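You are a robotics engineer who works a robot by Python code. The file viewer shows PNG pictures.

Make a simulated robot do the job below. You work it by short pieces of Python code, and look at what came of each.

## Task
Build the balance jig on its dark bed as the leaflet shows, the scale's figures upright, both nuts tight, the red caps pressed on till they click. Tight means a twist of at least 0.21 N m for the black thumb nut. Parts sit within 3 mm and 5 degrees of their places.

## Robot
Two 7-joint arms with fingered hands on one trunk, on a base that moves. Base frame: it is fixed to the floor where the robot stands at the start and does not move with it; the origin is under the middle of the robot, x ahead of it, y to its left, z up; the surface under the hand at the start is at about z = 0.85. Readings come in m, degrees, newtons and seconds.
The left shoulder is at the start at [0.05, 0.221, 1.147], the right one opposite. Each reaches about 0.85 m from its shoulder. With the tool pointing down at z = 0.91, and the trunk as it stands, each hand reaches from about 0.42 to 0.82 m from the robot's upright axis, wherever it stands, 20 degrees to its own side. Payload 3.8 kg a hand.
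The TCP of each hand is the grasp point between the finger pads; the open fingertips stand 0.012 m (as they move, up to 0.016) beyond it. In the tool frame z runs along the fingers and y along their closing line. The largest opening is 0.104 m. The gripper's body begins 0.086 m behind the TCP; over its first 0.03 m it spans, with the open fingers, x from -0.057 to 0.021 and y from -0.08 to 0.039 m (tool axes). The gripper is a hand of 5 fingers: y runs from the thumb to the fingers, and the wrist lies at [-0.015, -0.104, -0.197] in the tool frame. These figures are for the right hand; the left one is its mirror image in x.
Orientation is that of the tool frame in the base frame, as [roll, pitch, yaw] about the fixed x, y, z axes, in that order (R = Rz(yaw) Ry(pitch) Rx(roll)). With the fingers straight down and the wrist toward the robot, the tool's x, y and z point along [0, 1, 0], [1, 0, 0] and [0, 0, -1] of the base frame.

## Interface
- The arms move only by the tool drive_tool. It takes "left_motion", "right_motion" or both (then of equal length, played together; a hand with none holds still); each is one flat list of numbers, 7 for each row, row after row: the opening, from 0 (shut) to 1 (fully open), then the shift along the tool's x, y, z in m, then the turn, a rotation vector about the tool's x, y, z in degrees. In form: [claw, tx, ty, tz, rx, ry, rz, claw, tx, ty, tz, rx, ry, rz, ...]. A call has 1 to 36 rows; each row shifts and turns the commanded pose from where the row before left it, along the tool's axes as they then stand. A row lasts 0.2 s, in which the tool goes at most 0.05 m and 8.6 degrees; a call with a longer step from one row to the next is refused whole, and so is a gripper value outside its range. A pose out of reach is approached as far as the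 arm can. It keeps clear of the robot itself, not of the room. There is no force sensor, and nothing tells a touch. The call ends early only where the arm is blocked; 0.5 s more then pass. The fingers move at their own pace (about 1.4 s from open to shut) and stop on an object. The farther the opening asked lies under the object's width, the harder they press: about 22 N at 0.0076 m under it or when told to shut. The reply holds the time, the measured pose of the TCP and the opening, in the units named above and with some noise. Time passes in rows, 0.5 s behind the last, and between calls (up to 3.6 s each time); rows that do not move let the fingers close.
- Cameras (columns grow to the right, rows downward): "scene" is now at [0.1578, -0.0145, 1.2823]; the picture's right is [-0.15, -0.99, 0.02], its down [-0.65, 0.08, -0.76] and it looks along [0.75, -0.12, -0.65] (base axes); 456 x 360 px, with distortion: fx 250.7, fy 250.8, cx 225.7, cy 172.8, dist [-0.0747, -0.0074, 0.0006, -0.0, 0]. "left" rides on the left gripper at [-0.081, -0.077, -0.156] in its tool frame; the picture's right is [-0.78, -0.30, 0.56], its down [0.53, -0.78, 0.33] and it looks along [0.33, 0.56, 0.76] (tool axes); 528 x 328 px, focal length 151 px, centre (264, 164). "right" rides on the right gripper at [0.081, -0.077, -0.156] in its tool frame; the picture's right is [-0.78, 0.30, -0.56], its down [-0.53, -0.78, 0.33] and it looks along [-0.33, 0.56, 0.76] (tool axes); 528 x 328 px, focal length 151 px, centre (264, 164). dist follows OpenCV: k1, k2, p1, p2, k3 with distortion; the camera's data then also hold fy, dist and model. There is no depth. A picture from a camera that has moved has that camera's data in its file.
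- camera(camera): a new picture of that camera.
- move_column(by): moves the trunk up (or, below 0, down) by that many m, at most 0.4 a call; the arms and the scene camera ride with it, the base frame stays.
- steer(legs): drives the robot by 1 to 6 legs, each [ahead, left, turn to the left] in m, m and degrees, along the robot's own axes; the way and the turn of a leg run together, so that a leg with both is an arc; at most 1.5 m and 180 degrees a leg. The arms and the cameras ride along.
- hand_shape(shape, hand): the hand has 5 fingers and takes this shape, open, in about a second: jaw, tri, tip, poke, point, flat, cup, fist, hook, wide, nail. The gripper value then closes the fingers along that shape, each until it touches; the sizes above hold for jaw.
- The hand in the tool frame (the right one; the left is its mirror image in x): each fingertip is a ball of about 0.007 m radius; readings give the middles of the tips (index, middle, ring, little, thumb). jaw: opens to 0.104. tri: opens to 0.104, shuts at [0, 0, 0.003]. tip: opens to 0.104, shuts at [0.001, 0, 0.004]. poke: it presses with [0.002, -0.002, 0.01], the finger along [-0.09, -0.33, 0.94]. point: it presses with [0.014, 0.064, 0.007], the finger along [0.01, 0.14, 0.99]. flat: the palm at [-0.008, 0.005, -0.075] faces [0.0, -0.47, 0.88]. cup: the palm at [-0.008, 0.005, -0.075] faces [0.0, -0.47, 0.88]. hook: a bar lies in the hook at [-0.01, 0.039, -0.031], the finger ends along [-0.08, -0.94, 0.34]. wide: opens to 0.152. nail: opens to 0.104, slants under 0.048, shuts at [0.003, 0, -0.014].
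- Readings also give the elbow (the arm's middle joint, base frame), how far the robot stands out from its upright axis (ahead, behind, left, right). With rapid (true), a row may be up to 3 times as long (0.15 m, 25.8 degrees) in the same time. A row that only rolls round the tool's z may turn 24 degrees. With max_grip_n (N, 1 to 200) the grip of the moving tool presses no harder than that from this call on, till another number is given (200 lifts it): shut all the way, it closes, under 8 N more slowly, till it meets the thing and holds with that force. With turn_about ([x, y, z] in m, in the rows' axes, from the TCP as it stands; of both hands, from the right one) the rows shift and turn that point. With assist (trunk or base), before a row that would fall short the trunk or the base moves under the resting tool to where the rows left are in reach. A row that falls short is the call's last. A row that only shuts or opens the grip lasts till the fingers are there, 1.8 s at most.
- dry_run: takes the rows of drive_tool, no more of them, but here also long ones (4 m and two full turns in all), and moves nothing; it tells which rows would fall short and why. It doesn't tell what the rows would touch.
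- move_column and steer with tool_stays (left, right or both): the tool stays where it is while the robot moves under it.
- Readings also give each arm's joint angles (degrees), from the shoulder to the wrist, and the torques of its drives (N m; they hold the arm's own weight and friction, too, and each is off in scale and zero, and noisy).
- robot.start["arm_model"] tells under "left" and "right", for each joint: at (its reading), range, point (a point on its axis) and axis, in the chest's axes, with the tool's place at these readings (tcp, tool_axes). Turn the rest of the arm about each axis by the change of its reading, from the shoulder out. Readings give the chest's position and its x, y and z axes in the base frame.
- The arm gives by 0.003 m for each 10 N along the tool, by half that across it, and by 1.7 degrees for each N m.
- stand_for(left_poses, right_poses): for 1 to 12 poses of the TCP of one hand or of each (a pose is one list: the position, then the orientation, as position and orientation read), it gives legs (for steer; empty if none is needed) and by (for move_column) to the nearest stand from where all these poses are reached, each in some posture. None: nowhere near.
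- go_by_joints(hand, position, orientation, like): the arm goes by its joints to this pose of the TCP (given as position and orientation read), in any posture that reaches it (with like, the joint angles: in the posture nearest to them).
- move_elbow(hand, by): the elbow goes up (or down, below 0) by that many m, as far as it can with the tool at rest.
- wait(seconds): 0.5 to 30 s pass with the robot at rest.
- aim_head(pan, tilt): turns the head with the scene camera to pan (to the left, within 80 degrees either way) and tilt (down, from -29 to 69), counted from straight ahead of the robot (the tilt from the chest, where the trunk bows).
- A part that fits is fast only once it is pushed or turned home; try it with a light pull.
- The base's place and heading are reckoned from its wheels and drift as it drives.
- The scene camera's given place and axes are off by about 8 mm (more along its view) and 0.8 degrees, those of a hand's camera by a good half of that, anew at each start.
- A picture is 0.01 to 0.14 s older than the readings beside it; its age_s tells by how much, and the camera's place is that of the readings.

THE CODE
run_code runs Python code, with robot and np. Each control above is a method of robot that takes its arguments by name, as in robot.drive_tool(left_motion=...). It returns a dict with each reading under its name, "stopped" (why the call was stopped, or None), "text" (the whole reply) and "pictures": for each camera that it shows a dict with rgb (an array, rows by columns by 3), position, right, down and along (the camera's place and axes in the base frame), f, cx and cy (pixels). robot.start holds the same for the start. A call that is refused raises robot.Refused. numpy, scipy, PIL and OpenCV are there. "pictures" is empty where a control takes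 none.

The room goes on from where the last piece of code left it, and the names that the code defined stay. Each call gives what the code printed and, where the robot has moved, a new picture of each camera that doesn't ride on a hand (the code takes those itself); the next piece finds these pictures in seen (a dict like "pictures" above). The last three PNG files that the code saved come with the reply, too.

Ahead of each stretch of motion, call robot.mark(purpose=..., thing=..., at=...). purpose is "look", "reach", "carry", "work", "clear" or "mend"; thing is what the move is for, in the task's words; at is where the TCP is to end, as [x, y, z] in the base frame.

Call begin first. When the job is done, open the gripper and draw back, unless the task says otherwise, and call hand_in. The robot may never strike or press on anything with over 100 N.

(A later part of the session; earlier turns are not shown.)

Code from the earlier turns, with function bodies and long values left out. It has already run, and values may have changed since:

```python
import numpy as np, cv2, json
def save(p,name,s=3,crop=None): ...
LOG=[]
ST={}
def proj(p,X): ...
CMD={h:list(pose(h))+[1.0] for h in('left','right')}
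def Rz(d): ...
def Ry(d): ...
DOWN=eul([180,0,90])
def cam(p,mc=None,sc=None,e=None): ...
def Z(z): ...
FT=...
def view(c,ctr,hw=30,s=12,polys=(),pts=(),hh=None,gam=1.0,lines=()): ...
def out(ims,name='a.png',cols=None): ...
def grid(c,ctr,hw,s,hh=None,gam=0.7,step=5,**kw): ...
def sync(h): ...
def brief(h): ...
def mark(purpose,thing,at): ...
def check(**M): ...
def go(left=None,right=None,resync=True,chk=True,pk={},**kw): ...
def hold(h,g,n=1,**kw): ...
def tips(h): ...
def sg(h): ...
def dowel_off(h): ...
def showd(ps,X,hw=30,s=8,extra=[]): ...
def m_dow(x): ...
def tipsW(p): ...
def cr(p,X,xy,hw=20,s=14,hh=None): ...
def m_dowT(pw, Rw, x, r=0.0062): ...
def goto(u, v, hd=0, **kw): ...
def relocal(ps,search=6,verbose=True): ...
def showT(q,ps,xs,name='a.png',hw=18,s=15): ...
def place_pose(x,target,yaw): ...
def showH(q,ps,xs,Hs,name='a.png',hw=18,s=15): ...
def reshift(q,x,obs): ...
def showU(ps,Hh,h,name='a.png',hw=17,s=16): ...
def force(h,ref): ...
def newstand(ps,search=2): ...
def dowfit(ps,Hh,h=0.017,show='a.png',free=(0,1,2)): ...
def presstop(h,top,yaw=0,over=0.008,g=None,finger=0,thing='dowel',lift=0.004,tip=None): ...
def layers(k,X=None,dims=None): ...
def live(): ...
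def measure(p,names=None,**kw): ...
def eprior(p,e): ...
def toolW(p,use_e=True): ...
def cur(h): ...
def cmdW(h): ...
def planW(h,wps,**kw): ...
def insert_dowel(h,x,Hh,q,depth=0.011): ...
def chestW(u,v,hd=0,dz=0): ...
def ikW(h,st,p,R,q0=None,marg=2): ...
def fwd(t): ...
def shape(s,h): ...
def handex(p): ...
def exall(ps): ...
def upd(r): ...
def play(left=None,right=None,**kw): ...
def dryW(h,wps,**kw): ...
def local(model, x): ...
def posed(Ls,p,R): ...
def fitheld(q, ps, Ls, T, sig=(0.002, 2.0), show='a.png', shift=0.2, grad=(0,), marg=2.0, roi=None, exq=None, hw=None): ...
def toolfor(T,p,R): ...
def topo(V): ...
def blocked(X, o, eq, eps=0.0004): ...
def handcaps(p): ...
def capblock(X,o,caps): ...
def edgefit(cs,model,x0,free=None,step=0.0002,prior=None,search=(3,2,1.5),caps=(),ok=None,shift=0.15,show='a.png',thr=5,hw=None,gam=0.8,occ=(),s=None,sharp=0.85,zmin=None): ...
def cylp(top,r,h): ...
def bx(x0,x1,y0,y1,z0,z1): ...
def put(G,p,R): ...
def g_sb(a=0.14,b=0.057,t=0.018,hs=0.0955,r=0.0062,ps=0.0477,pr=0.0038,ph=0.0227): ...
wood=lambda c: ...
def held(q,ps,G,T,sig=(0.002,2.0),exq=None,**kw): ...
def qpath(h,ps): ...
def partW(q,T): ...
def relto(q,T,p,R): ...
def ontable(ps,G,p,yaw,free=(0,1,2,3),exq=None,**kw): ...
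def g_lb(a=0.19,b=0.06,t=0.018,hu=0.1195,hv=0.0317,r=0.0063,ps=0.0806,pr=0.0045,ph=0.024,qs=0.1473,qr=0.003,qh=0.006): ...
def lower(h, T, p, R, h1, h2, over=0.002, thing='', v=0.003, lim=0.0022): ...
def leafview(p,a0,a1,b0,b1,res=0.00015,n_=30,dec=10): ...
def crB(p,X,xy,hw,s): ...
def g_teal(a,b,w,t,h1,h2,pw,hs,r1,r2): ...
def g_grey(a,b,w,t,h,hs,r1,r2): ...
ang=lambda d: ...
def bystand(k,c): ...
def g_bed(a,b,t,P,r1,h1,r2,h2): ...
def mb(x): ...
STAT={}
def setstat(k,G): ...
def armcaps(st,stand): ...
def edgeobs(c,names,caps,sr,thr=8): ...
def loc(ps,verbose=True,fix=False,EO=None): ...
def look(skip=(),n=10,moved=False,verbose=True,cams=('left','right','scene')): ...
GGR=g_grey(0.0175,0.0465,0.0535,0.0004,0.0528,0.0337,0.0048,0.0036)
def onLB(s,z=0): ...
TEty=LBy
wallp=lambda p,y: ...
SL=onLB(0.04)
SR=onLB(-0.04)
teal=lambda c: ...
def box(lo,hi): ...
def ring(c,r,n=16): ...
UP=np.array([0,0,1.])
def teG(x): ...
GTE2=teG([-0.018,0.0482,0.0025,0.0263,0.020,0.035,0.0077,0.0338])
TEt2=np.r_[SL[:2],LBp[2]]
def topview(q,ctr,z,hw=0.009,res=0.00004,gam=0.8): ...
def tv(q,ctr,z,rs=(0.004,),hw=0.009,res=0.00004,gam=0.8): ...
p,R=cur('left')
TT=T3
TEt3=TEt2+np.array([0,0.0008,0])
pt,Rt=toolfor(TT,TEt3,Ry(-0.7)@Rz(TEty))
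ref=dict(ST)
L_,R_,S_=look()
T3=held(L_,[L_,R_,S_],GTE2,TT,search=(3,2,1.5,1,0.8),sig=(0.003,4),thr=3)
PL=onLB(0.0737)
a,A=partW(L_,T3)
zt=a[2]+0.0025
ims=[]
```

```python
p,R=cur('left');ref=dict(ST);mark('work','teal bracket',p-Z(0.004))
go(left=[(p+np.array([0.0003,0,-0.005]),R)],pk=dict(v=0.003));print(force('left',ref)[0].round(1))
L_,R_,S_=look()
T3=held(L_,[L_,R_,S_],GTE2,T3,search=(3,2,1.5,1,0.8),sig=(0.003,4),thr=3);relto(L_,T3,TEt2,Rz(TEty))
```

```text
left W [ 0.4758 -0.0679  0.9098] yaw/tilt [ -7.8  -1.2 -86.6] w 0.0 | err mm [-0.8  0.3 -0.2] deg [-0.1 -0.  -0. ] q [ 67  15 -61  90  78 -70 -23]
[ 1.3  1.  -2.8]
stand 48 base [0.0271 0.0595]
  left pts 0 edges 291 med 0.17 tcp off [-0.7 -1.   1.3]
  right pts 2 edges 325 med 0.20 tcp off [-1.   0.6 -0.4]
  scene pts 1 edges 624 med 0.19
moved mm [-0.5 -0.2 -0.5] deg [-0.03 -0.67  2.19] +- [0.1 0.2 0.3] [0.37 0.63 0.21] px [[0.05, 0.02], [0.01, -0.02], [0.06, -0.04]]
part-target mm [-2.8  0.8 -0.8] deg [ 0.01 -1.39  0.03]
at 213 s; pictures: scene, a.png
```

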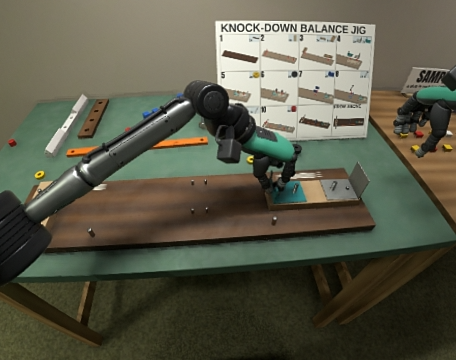

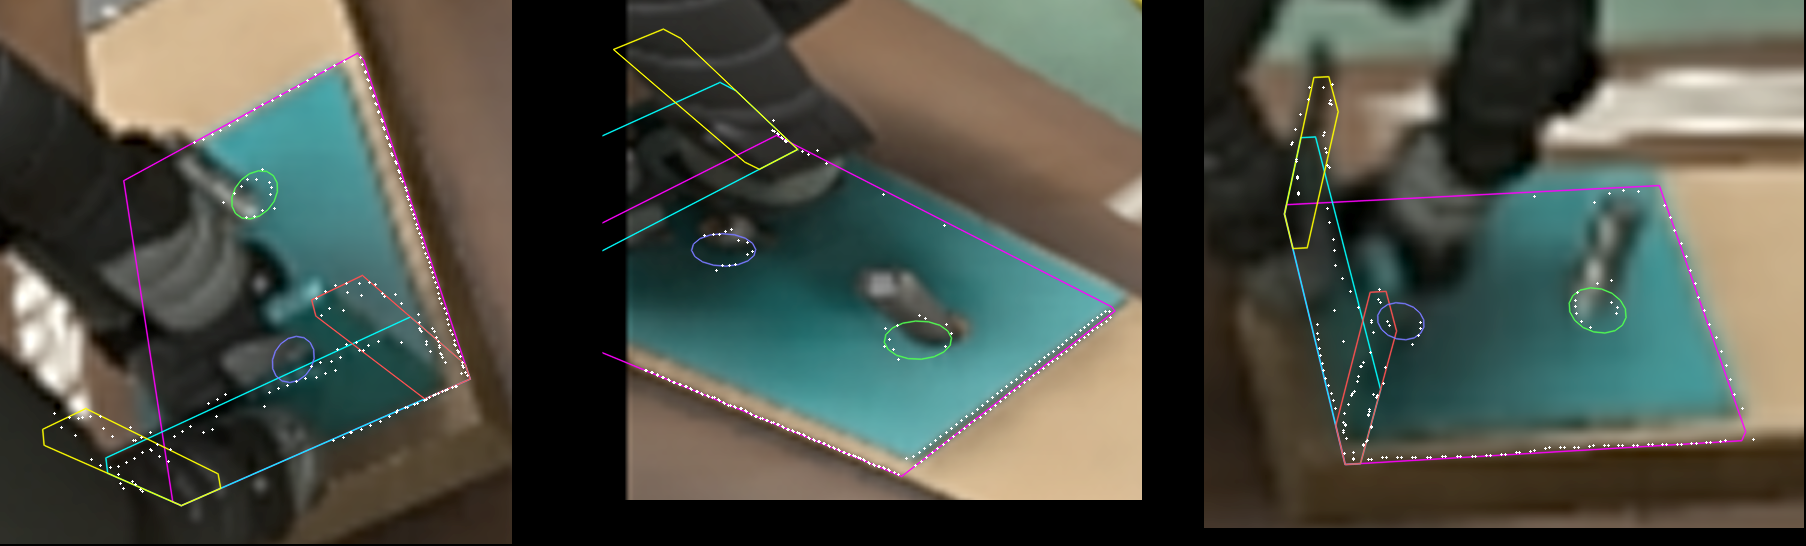

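```python
p,R=cur('left')
mark('clear','teal bracket',p+np.array([0.01,0.04,0.09]))
sync('left');hold('left',0.2,2)
go(left=[(p+Z(0.04),R,0.22),(p+np.array([0.01,0.04,0.09]),Rz(-75)@DOWN,0.4)],pk=dict(v=0.028,blend=0.02))
L_,R_,S_=look()
tealok=lambda c:(c[:,2]>c[:,0]*1.25)&(c[:,1]>c[:,0]*1.25)
TEp3,TEy3=ontable([L_,R_,S_],GTE2,TEt2+np.array([0,0.0008,0]),TEty,ok=tealok,search=(2,1.5,1))
```

```text
left W [ 0.4763 -0.0676  0.9093] yaw/tilt [ -7.7  -1.1 -86.6] w 0.0201 | err mm [ 0.4  0.8 -0.9] deg [0.2 0.  0. ] q [ 66  15 -61  90  78 -70 -23]
left W [ 0.487  -0.029   1.0027] yaw/tilt [ -0.    0.1 -75.2] w 0.0395 | err mm [ 1.  -0.6  2.5] deg [ 0.   0.1 -0.2] q [ 76  18 -58  99  74 -80  -4]
stand 49 base [0.027  0.0592]
  left pts 1 edges 411 med 0.15 tcp off [-0.6 -0.4 -0.1]
  right pts 2 edges 336 med 0.20 tcp off [-1.5  0.4 -1. ]
  scene pts 4 edges 660 med 0.16
pos [ 0.4738 -0.113   0.8933] yaw 86.39 moved mm [-1.   1.  -0.5] -3.21 +- [0.2 0.2 0.3] px [[0.08, 0.11], [0.09, -0.02], [-0.01, 0.0]]
at 216 s; pictures: scene, a.png
```

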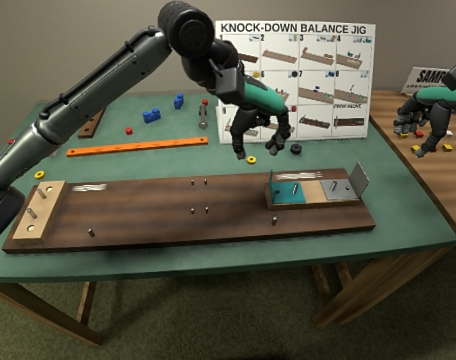

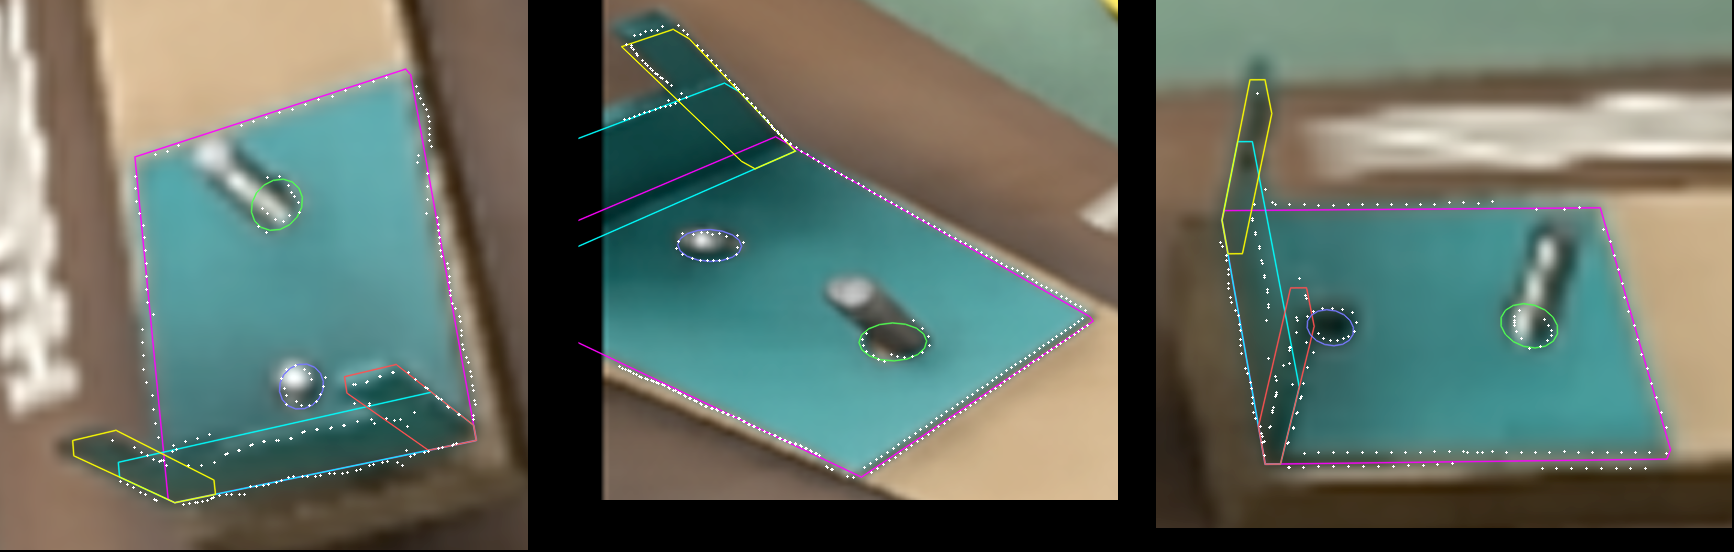

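```python
setstat('teal',put(GTE2,TEp3,Rz(TEy3)))
zt=SL[2]+0.0257
out([tv(q,P,zt,(0.0038,),gam=0.8) for P in(SL,SR) for q in(L_,R_,S_)],'a.png',3)
ims=[]
for nm,qs in[('yel2',(L_,R_,S_)),('nut2',(L_,R_,S_))]:
    for q in qs:
        c=cam(q);P=FT[nm][0];uv=proj(c,P[None])[0];sc=c['f']/((P-c['position'])@c['along']);hw=int(max(12,sc*0.03))
        r=0.0115 if nm[0]=='y' else 0.015
        ims.append(view(c,uv,hw=hw,s=int(260/hw),gam=0.6,polys=[ring(P,r),ring([P[0],P[1],0.8515],r)]))
out(ims,'b.png',3)
```

```text
at 216 s; pictures: a.png, b.png
```

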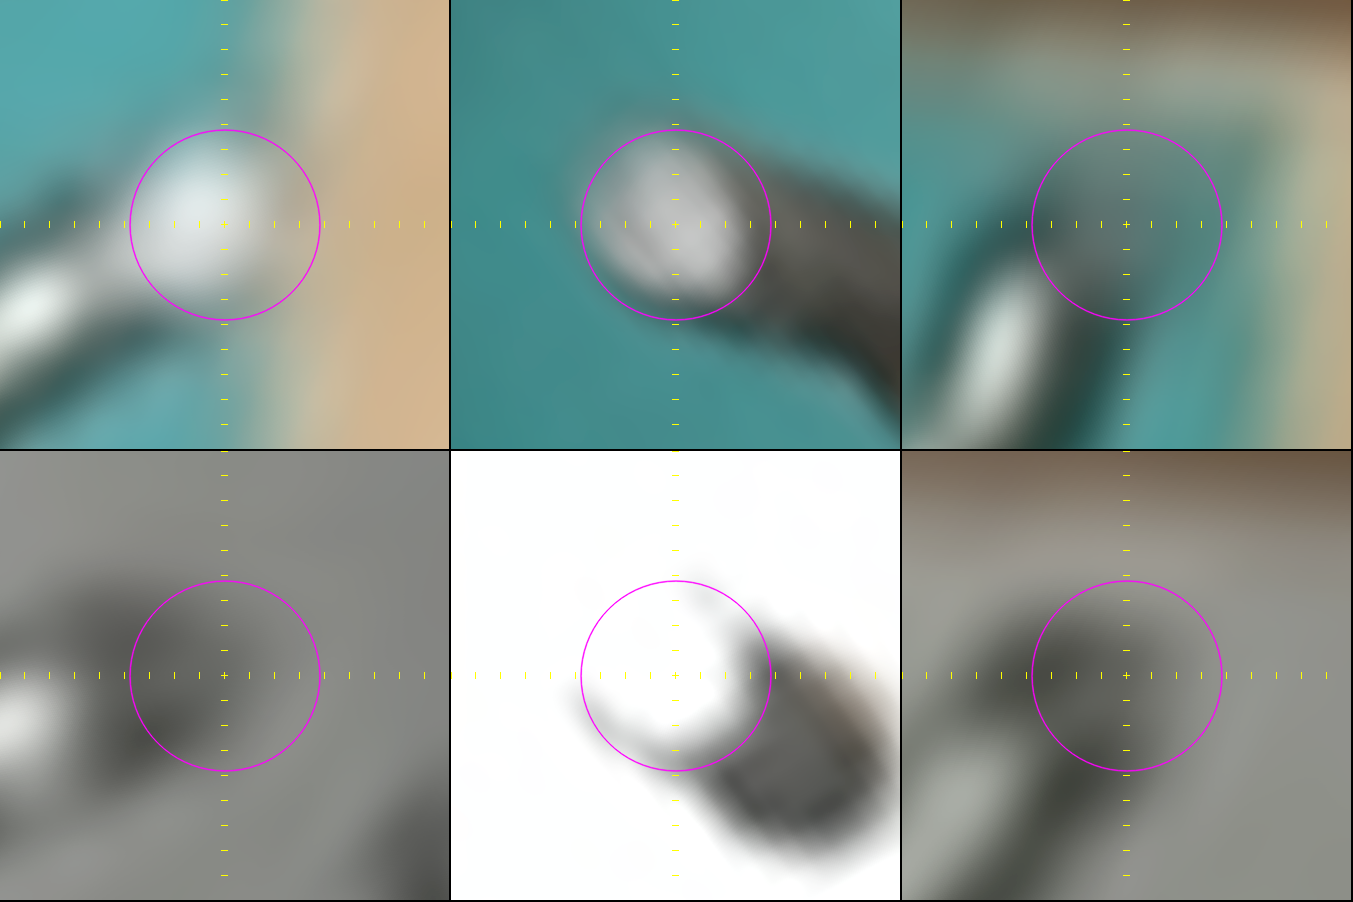

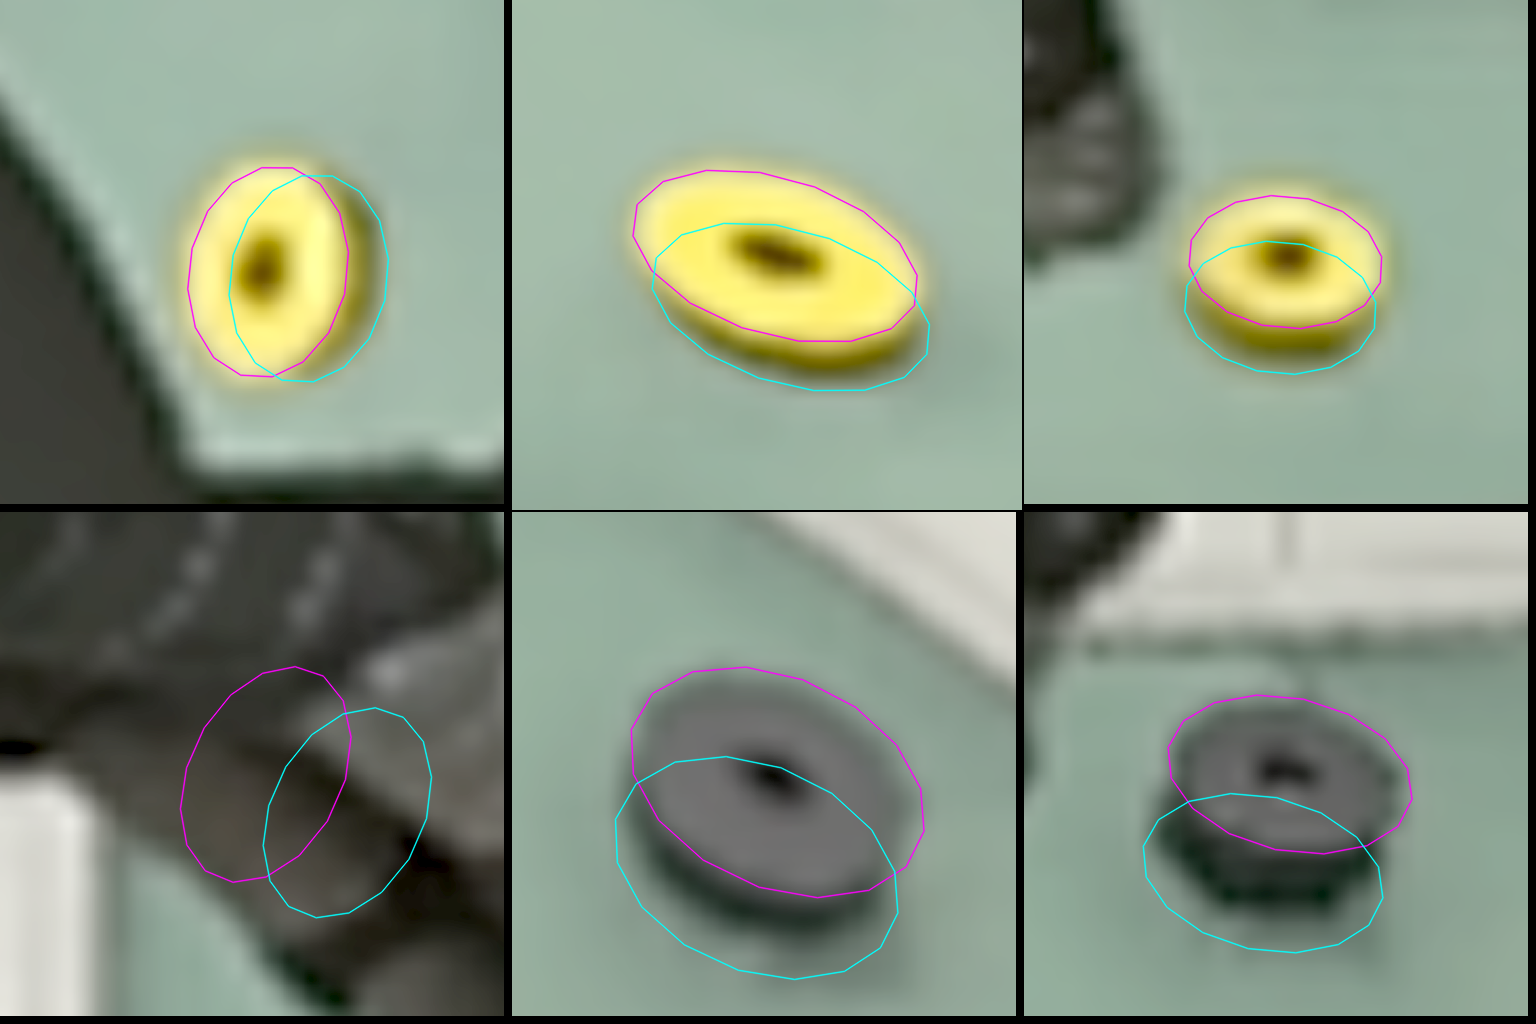

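```python
SL=onLB(0.04)+np.array([0.0002,0.00055,0]);SR=onLB(-0.04)+np.array([0.0006,0.00075,0]);SH=0.0248
def disc(r,h,rh,n=24,z0=0): return ([np.vstack([ring([0,0,z0],r,n),ring([0,0,h],r,n)])],[(ring([0,0,h],rh),UP)])
def near(P,minsc=500,cams=('left','right','scene')):
    o=[]
    for i,p in enumerate(LOG):
        if p['cam'] not in cams: continue
        c=cam(p);z=(P-c['position'])@c['along']
        if z>0.03:
            uv=proj(c,np.array(P)[None])[0]
            if 10<uv[0]<c['rgb'].shape[1]-10 and 10<uv[1]<c['rgb'].shape[0]-10 and c['f']/z>minsc: o.append((i,p['stand'],p['cam'],round(c['f']/z)))
    return o
for k in('yel1','yel2','nut1','nut2'): print(k,near(FT[k][0],700))
x,sd=edgefit([cam(q) for q in(L_,R_,S_)],lambda x:put(disc(x[3],x[4],x[5]),x[:3],np.eye(3)),np.r_[FT['yel2'][0][:2],0.8515,0.012,0.0055,0.0045],free=[0,1,2,3,4,5],search=(2,1.5,1),prior=[(2,0.8515,0.001)],s=12)
print(x.round(4),sd.round(4))
```

```text
yel1 [(26, 1, 'left', 910), (27, 1, 'right', 1412), (29, 1, 'left', 909), (32, 2, 'right', 705), (35, 2, 'right', 704), (38, 2, 'right', 704), (42, 2, 'right', 700), (45, 2, 'right', 702), (51, 2, 'right', 706), (54, 3, 'right', 707), (59, 4, 'right', 702), (69, 7, 'left', 743), (78, 10, 'left', 937), (83, 11, 'right', 771), (94, 14, 'left', 717), (121, 22, 'left', 753), (124, 23, 'left', 841), (181, 41, 'left', 1008), (184, 42, 'left', 1417)]
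yel2 []
nut1 [(118, 21, 'left', 921), (127, 24, 'left', 864), (130, 25, 'left', 763)]
nut2 []
[ 0.6139 -0.0505  0.8521  0.0113  0.0071  0.0036] [0.0004 0.0003 0.0006 0.0002 0.0006 0.0003]
at 216 s; pictures: a.png
```

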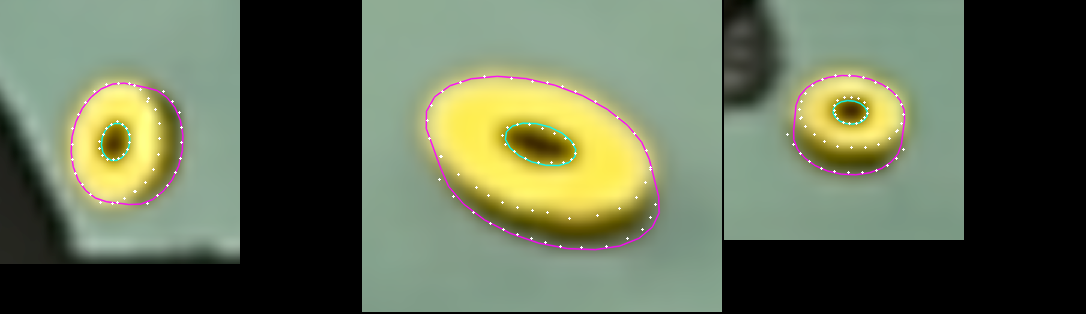

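```python
ims=[]
for nm,idx in[('yel1',(27,184,181)),('nut1',(118,127,130))]:
    for i in idx:
        c=cam(LOG[i]);P=FT[nm][0];uv=proj(c,P[None])[0];sc=c['f']/((P-c['position'])@c['along']);hw=int(max(12,sc*0.03))
        ims.append(view(c,uv,hw=hw,s=int(270/hw),gam=0.5))
out(ims,'b.png',3)
x,sd=edgefit([cam(LOG[i]) for i in(27,184,181,78,124)],lambda x:put(disc(x[3],x[4],x[5]),x[:3],np.eye(3)),np.r_[FT['yel1'][0][:2],0.8515,0.0115,0.006,0.0042],free=[0,1,2,3,4,5],search=(2,1.5,1),prior=[(2,0.8515,0.001)],s=10,shift=0.5)
print(x.round(4),sd.round(4))
```

```text
[0.5994 0.4686 0.8517 0.0111 0.007  0.0044] [0.0002 0.0002 0.0005 0.     0.0003 0.    ]
at 216 s; pictures: b.png
```

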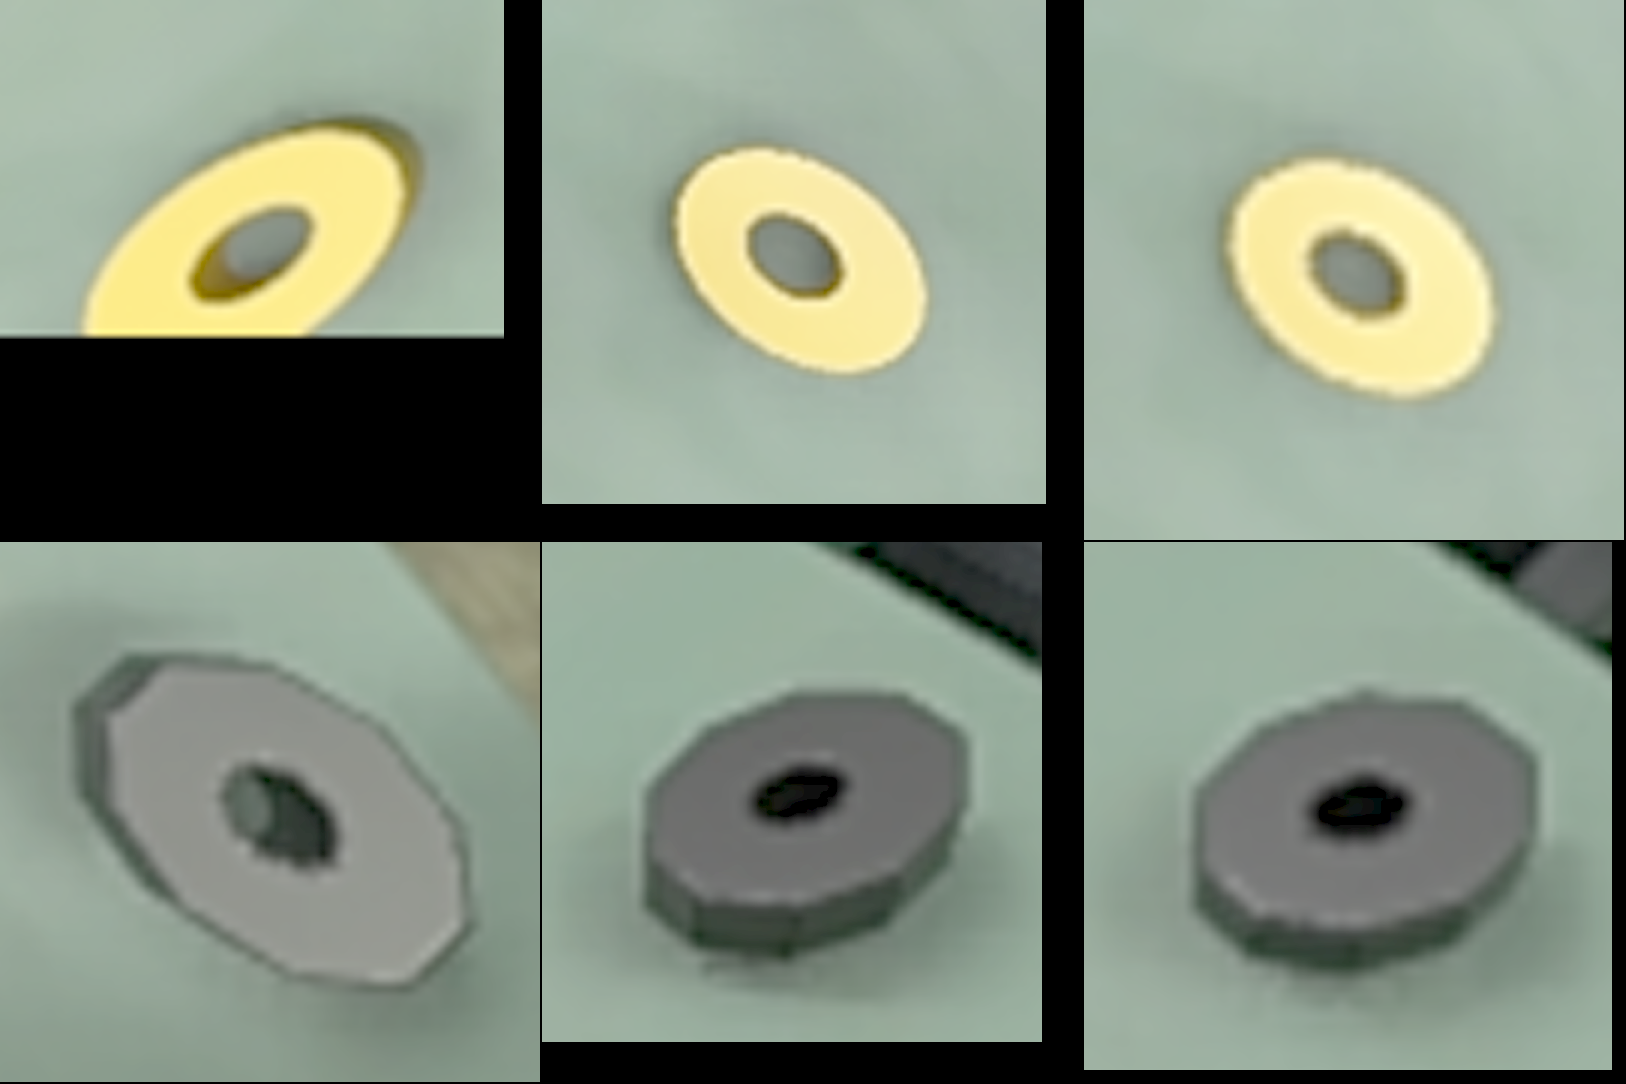

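```python
GW=disc(0.0111,0.007,0.0044)
W1=np.array([0.5994,0.4686,0.8515]);W2=np.array([0.6139,-0.0505,0.8515])
mark('reach','yellow washers',W1+Z(0.05))
shape('nail','left');shape('nail','right')
print(tips('left'),tips('right'))
RL=Rz(-25)@DOWN;RR=Rz(0)@DOWN
go(left=[(np.array([0.57,0.33,0.99]),Rz(-35)@DOWN,0.4),(W1+Z(0.075),RL,0.33),(W1+Z(0.04),RL,0.33)],
   right=[(np.array([0.585,-0.12,0.99]),RR,0.5),(W2+Z(0.075),RR,0.33),(W2+Z(0.04),RR,0.33)],pk=dict(v=0.045,blend=0.04))
print(tips('left'),tips('right'))
L_,R_,S_=look()
save(L_,'a.png',2);save(R_,'b.png',2)
```

```text
[[-0.0002  0.0554  0.0026]
 [ 0.0093 -0.0032 -0.0475]
 [ 0.025  -0.0065 -0.0554]
 [ 0.0362 -0.0081 -0.0617]
 [ 0.0002 -0.0602  0.0027]] [[ 0.0002  0.0571  0.0035]
 [-0.0096 -0.0046 -0.0458]
 [-0.0251 -0.0072 -0.0529]
 [-0.0367 -0.0077 -0.0566]
 [ 0.0008 -0.0589  0.0021]]
left W [0.5983 0.4691 0.889 ] yaw/tilt [ -0.2   0.2 -24.9] w 0.0337 | err mm [-1.1  0.5 -2.5] deg [-0.1  0.2  0.1] q [ 51  68 -38  83  85 -59 -20]
right W [ 0.6138 -0.0497  0.8911] yaw/tilt [ 0.1  0.2 -0.1] w 0.0344 | err mm [-0.1  0.8 -0.4] deg [ 0.1  0.2 -0.1] q [  85   40  -84   99 -133   71 -116]
[[-0.002   0.024  -0.014 ]
 [ 0.0093 -0.0032 -0.0475]
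 [ 0.025  -0.0065 -0.0554]
 [ 0.0362 -0.0081 -0.0617]
 [-0.0009 -0.0248 -0.015 ]] [[ 0.0023  0.0262 -0.0135]
 [-0.0088 -0.0034 -0.0468]
 [-0.0247 -0.0065 -0.0551]
 [-0.037  -0.0082 -0.0623]
 [ 0.0009 -0.025  -0.0148]]
stand 50 base [0.027 0.059]
  left pts 3 edges 263 med 0.18 tcp off [ 0.3 -0.5  0.4]
  right pts 3 edges 98 med 0.20 tcp off [-1.5 -0.1 -0.2]
  scene pts 5 edges 956 med 0.18
at 224 s; pictures: scene, a.png, b.png
```

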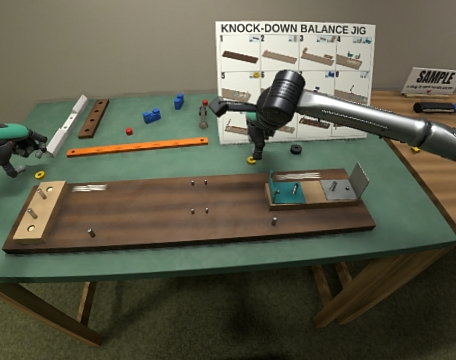

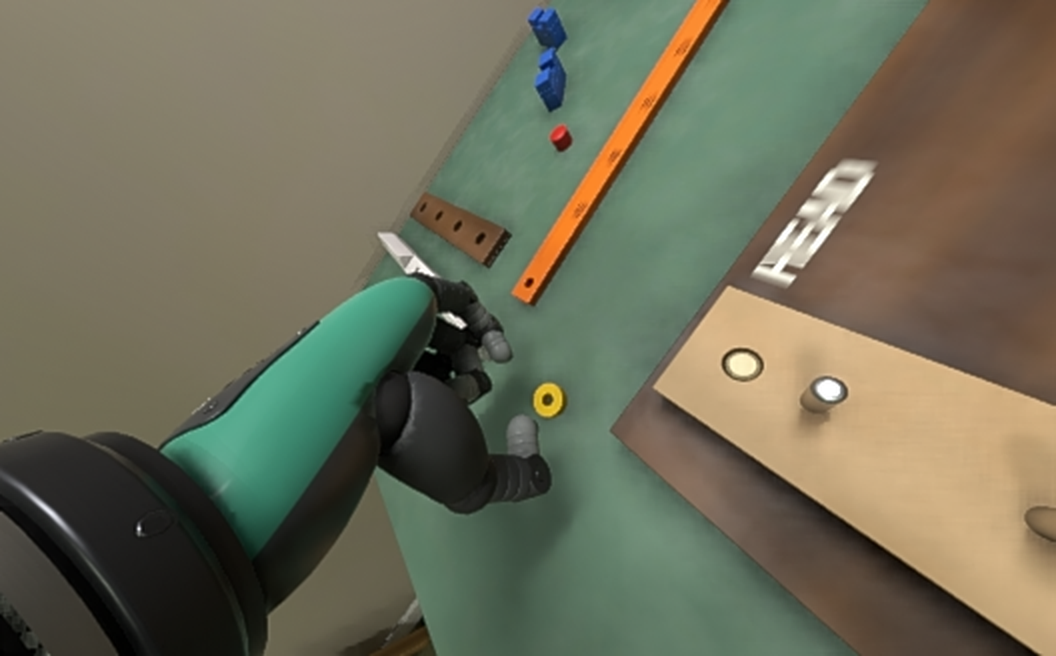

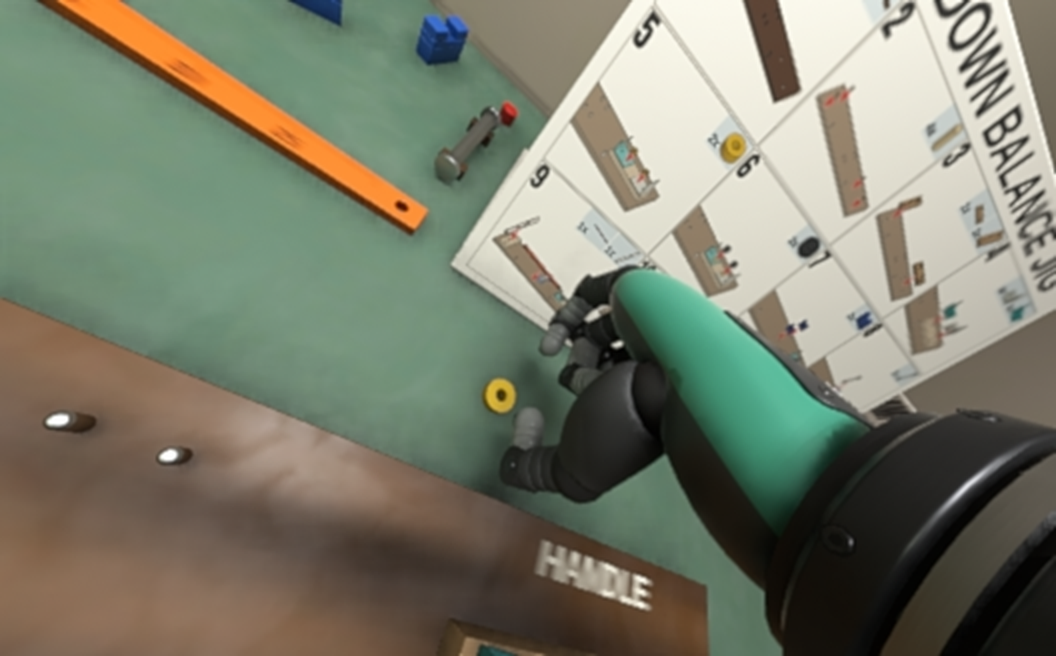

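```python
def toolpt(q,uv,x=0.0):
    c=cam(q);pw,Rw=toolW(q);d=c['along']+(uv[0]-c['cx'])/c['f']*c['right']+(uv[1]-c['cy'])/c['f']*c['down']
    o=Rw.T@(c['position']-pw);d=Rw.T@d;return o+d*(x-o[0])/d[0]
for uv in[(264,210),(260,232),(276,173),(281,157),(290,143)]: print(uv,toolpt(R_,uv,0.002).round(4))
for uv in[(261,214),(266,236),(249,174)]: print(uv,toolpt(L_,uv,-0.002).round(4))
def tippts(q):
    pw,Rw=toolW(q);return pw+np.array(q['st'][q['cam']+'_fingertips'])@Rw.T
W1,_=ontable([L_],GW,W1,0,free=(0,1),show=False,search=(2,1));W2,_=ontable([R_],GW,W2,0,free=(0,1),show=False,search=(2,1))
ims=[]
for q,W in((L_,W1),(R_,W2)):
    c=cam(q);ims.append(grid(c,(264,198),50,8,gam=0.6,polys=put(GW,W,np.eye(3))[0],pts=[t[None] for t in tippts(q)[[0,4]]]))
out(ims)
```

```text
(264, 210) [ 0.002  -0.0241 -0.017 ]
(260, 232) [ 0.002  -0.0457 -0.022 ]
(276, 173) [ 0.002   0.0217 -0.0179]
(281, 157) [ 0.002   0.0467 -0.0179]
(290, 143) [ 0.002   0.0649 -0.0292]
(261, 214) [-0.002  -0.0249 -0.0137]
(266, 236) [-0.002  -0.0463 -0.0164]
(249, 174) [-0.002   0.0251 -0.0138]
pos [0.5996 0.4688 0.8515] yaw 0.0 moved mm [0.2 0.2 0. ] 0.0 +- [0.3 0.3] px [[-0.0, -0.0]]
pos [ 0.6142 -0.0504  0.8515] yaw 0.0 moved mm [0.3 0.1 0. ] 0.0 +- [0.3 0.3] px [[0.0, -0.0]]
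at 224 s; pictures: a.png
```

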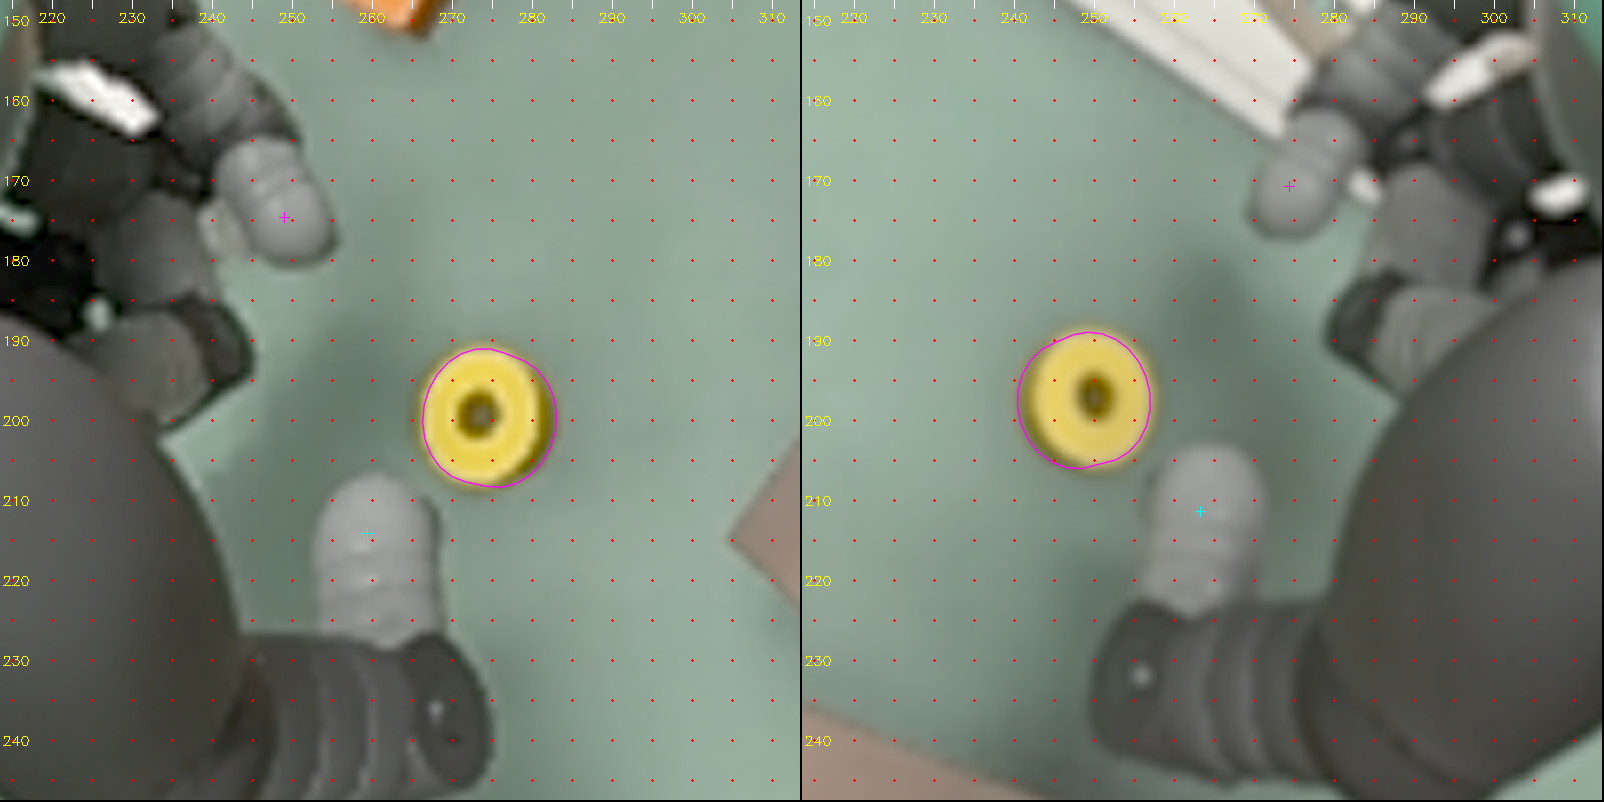

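```python
st=(0.027,0.059)
for P in GGR[0]: print(P.min(0),P.max(0))
for y in(-20,-30,-40,-50): print('L->SR',y,ikW('left',st,[*SR[:2],0.89],Rz(y)@DOWN),ikW('left',st,[*SR[:2],0.96],Rz(y)@DOWN))
for y in(-20,0,20): print('R->SL',y,ikW('right',st,[*SL[:2],0.89],Rz(y)@DOWN),ikW('right',st,[*SL[:2],0.96],Rz(y)@DOWN))
for y in(-100,-80,-60,-40,0,20,30,40,60,80): print('R nut',y,ikW('right',st,[*SR[:2],0.92],Rz(y)@DOWN),ikW('right',st,[*SL[:2],0.92],Rz(y)@DOWN))
for y in(20,0,-20,-60,-100,-120,-140,-160): print('L nut',y,ikW('left',st,[*SR[:2],0.92],Rz(y)@DOWN),ikW('left',st,[*SL[:2],0.92],Rz(y)@DOWN))
```

```text
[-0.0175 -0.0267  0.    ] [0.0465 0.0267 0.0004]
[ 0.0461 -0.0267  0.    ] [0.0465 0.0267 0.0528]
L->SR -20 ([67, -17, -72, 76, 21, -87, 58], np.float64(0.0)) ([76, -18, -69, 77, 28, -93, 59], np.float64(0.0))
L->SR -30 ([67, -14, -71, 78, 26, -82, 49], np.float64(0.0)) ([76, -15, -68, 79, 33, -88, 50], np.float64(0.0))
L->SR -40 ([68, -11, -71, 79, 31, -77, 39], np.float64(0.0)) ([76, -12, -68, 80, 38, -83, 40], np.float64(0.0))
L->SR -50 ([68, -10, -70, 79, 38, -73, 28], np.float64(0.0)) ([77, -11, -67, 80, 44, -79, 29], np.float64(0.0))
R->SL -20 ([81, 59, -84, 132, -139, 91, -87], np.float64(0.0)) ([89, 59, -78, 133, -128, 97, -91], np.float64(0.0))
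R->SL 0 ([82, 67, -84, 134, -136, 74, -107], np.float64(0.0)) ([89, 67, -78, 135, -124, 81, -111], np.float64(0.0))
R->SL 20 ([82, 72, -84, 132, -127, 59, -132], np.float64(0.0)) ([89, 72, -78, 133, -115, 66, -136], np.float64(0.0))
R nut -100 ([111, 46, -109, 109, -97, 113, -20], np.float64(0.0)) ([110, 32, -108, 104, -90, 113, -12], np.float64(0.1))
R nut -80 ([104, 52, -101, 118, -112, 113, -38], np.float64(0.0)) ([107, 37, -104, 112, -103, 113, -28], np.float64(0.1))
R nut -60 ([83, 59, -79, 126, -130, 113, -62], np.float64(0.1)) ([97, 44, -94, 121, -119, 113, -48], np.float64(0.1))
R nut -40 ([83, 67, -80, 132, -133, 99, -79], np.float64(0.0)) ([83, 51, -80, 128, -133, 109, -71], np.float64(0.1))
R nut 0 ([84, 82, -81, 134, -126, 66, -121], np.float64(0.1)) ([85, 67, -82, 134, -131, 77, -109], np.float64(0.0))
R nut 20 ([84, 86, -81, 130, -112, 54, -149], np.float64(0.0)) ([85, 72, -82, 132, -122, 62, -134], np.float64(0.0))
R nut 30 ([85, 86, -81, 127, -102, 51, -166], np.float64(0.0)) ([85, 74, -82, 130, -114, 56, -148], np.float64(0.0))
R nut 40 ([145, 80, -145, 127, -97, 43, -170], np.float64(21.9)) ([86, 74, -82, 127, -105, 53, -164], np.float64(0.0))
R nut 60 ([143, 72, -145, 130, -103, 39, -170], np.float64(83.8)) ([142, 61, -145, 128, -95, 30, -170], np.float64(45.5))
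R nut 80 ([140, 57, -145, 127, -105, 32, -170], np.float64(144.8)) ([140, 54, -145, 131, -105, 26, -170], np.float64(102.6))
L nut 20 ([85, -21, -82, 68, 38, -104, 103], np.float64(39.4)) ([79, -13, -79, 81, 32, -111, 99], np.float64(0.0))
L nut 0 ([86, -21, -84, 69, 39, -93, 86], np.float64(0.2)) ([68, -9, -70, 90, 19, -105, 74], np.float64(0.0))
L nut -20 ([71, -17, -71, 77, 24, -90, 58], np.float64(0.0)) ([68, -2, -69, 96, 26, -94, 58], np.float64(0.0))
L nut -60 ([72, -9, -68, 78, 48, -72, 17], np.float64(0.0)) ([69, 6, -65, 94, 50, -75, 16], np.float64(0.0))
L nut -100 ([77, -14, -64, 58, 77, -74, -37], np.float64(0.0)) ([73, 2, -63, 77, 79, -77, -35], np.float64(0.1))
L nut -120 ([88, -21, -76, 38, 104, -77, -66], np.float64(0.2)) ([76, -5, -62, 64, 89, -85, -59], np.float64(0.0))
L nut -140 ([92, -21, -83, 35, 116, -82, -85], np.float64(29.0)) ([82, -13, -63, 46, 94, -96, -82], np.float64(0.0))
L nut -160 ([97, -21, -95, 34, 129, -86, -102], np.float64(57.2)) ([95, -21, -90, 29, 123, -99, -107], np.float64(7.6))
at 224 s; pictures: none, as the robot has not moved
```

```python
def mid(h,f=(0,4)): return tips(h)[list(f)].mean(0)
RL=Rz(-25)@DOWN;RR=Rz(-20)@DOWN
pl=W1+Z(0.0055)-RL@mid('left');pr=W2+Z(0.0055)-RR@mid('right')
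mark('reach','yellow washers',pl);ref=dict(ST)
go(left=[(pl+Z(0.02),RL),(pl,RL)],right=[(pr+Z(0.02),RR),(pr,RR)],pk=dict(v=0.012,blend=0.008))
print(force('left',ref)[0].round(1),force('right',ref)[0].round(1))
L_,R_,S_=look(skip=('yel1','yel2'))
ims=[]
for q,W in((L_,W1),(R_,W2)):
    c=cam(q);ims.append(view(c,(260,190),40,9,gam=0.6,polys=put(GW,W,np.eye(3))[0],pts=[t[None] for t in tippts(q)[[0,4]]]));print(((tippts(q)[[0,4]]-W)*1e3).round(1))
out(ims)
```

```text
left W [0.6015 0.4687 0.843 ] yaw/tilt [ -0.1  -0.2 -25. ] w 0.035 | err mm [ 0.9 -1.3  0.5] deg [-0.1 -0.2  0. ] q [ 49  66 -42  81  86 -53 -23]
right W [ 0.6115 -0.0516  0.8431] yaw/tilt [ -0.3  -0.1 -19.7] w 0.0344 | err mm [-1.6  0.   0.3] deg [-0.3 -0.1  0.3] q [  81   34  -86   95 -142   81  -95]
[ 0.6  0.3 -2.9] [-3.3 -1.2  2.1]
stand 51 base [0.0273 0.0594]
  left pts 2 edges 230 med 0.21 tcp off [ 0.  -0.6  0.5]
  right pts 1 edges 37 med 0.16 tcp off [-0.6 -0.  -0. ]
  scene pts 2 edges 898 med 0.18
[[ 22.7 -11.8   5.7]
 [-21.    9.8   6.5]]
[[ 23.9  -7.5   5.4]
 [-24.8   8.4   6.4]]
at 225 s; pictures: scene, a.png
```

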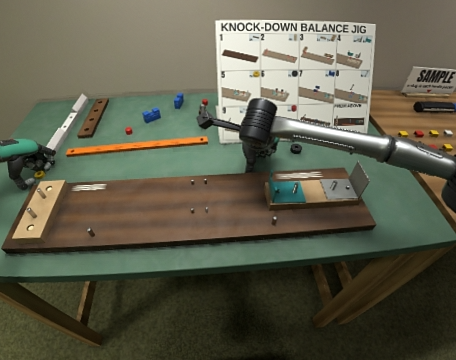

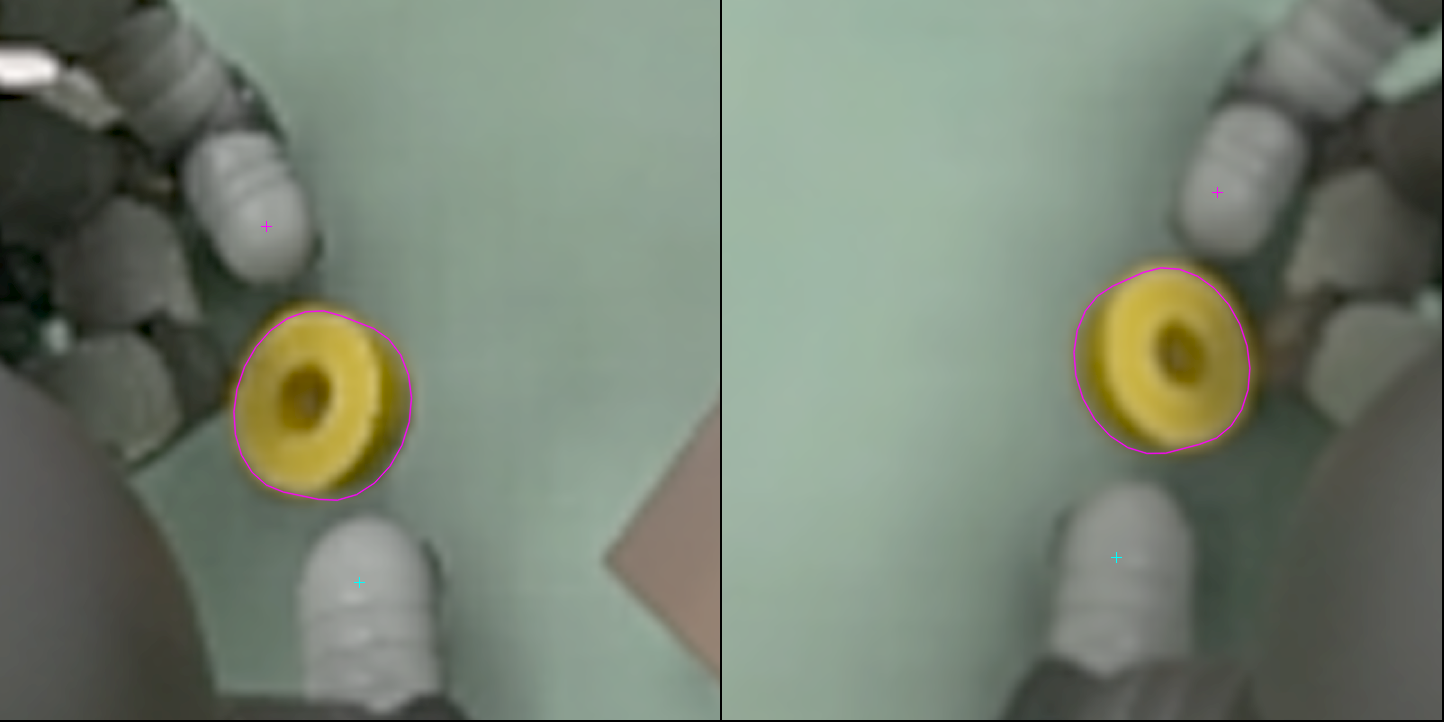

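```python
mark('reach','yellow washers',pl)
d=Z(-0.0012)
rows={h:[(CMD[h][0]+d,CMD[h][1],CMD[h][2]),(CMD[h][0]+d,CMD[h][1],0.0),(CMD[h][0]+d,CMD[h][1],0.0)] for h in('left','right')}
play(**rows,max_grip_n=5)
print(tips('left')[[0,4]],tips('right')[[0,4]])
FT['yel1'][1]='gone';FT['yel2'][1]='gone'
L_,R_,S_=look()
ims=[]
for q,W in((L_,W1),(R_,W2)):
    c=cam(q);ims.append(view(c,(260,190),40,9,gam=0.6,polys=put(GW,W,np.eye(3))[0],pts=[t[None] for t in tippts(q)[[0,4]]]));print(((tippts(q)[[0,4]]-W)*1e3).round(1))
out(ims)
```

```text
left W [0.602  0.4687 0.8429] yaw/tilt [ -0.2  -0.3 -25. ] w 0.0183 | err mm [ 1.3 -1.6  1.6] deg [-0.2 -0.3  0. ] q [ 49  66 -42  80  86 -53 -23]
right W [ 0.6124 -0.0515  0.8427] yaw/tilt [ -0.2  -0.3 -19.7] w 0.0189 | err mm [-1.8 -0.1  0.9] deg [-0.3 -0.1  0.3] q [  81   34  -86   95 -142   81  -95]
[[-0.0033  0.0146 -0.0144]
 [-0.0025 -0.0188 -0.0158]] [[ 0.003   0.0158 -0.0133]
 [ 0.0022 -0.0181 -0.0148]]
stand 52 base [0.0272 0.0593]
  left pts 2 edges 228 med 0.23 tcp off [ 0.  -0.6  0.5]
  right pts 1 edges 35 med 0.10 tcp off [-0.5 -0.   0.1]
  scene pts 2 edges 903 med 0.18
[[ 14.1  -9.3   6. ]
 [-15.9   5.6   7.2]]
[[ 14.   -3.5   4.7]
 [-18.1   7.2   6. ]]
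at 227 s; pictures: scene, a.png
```

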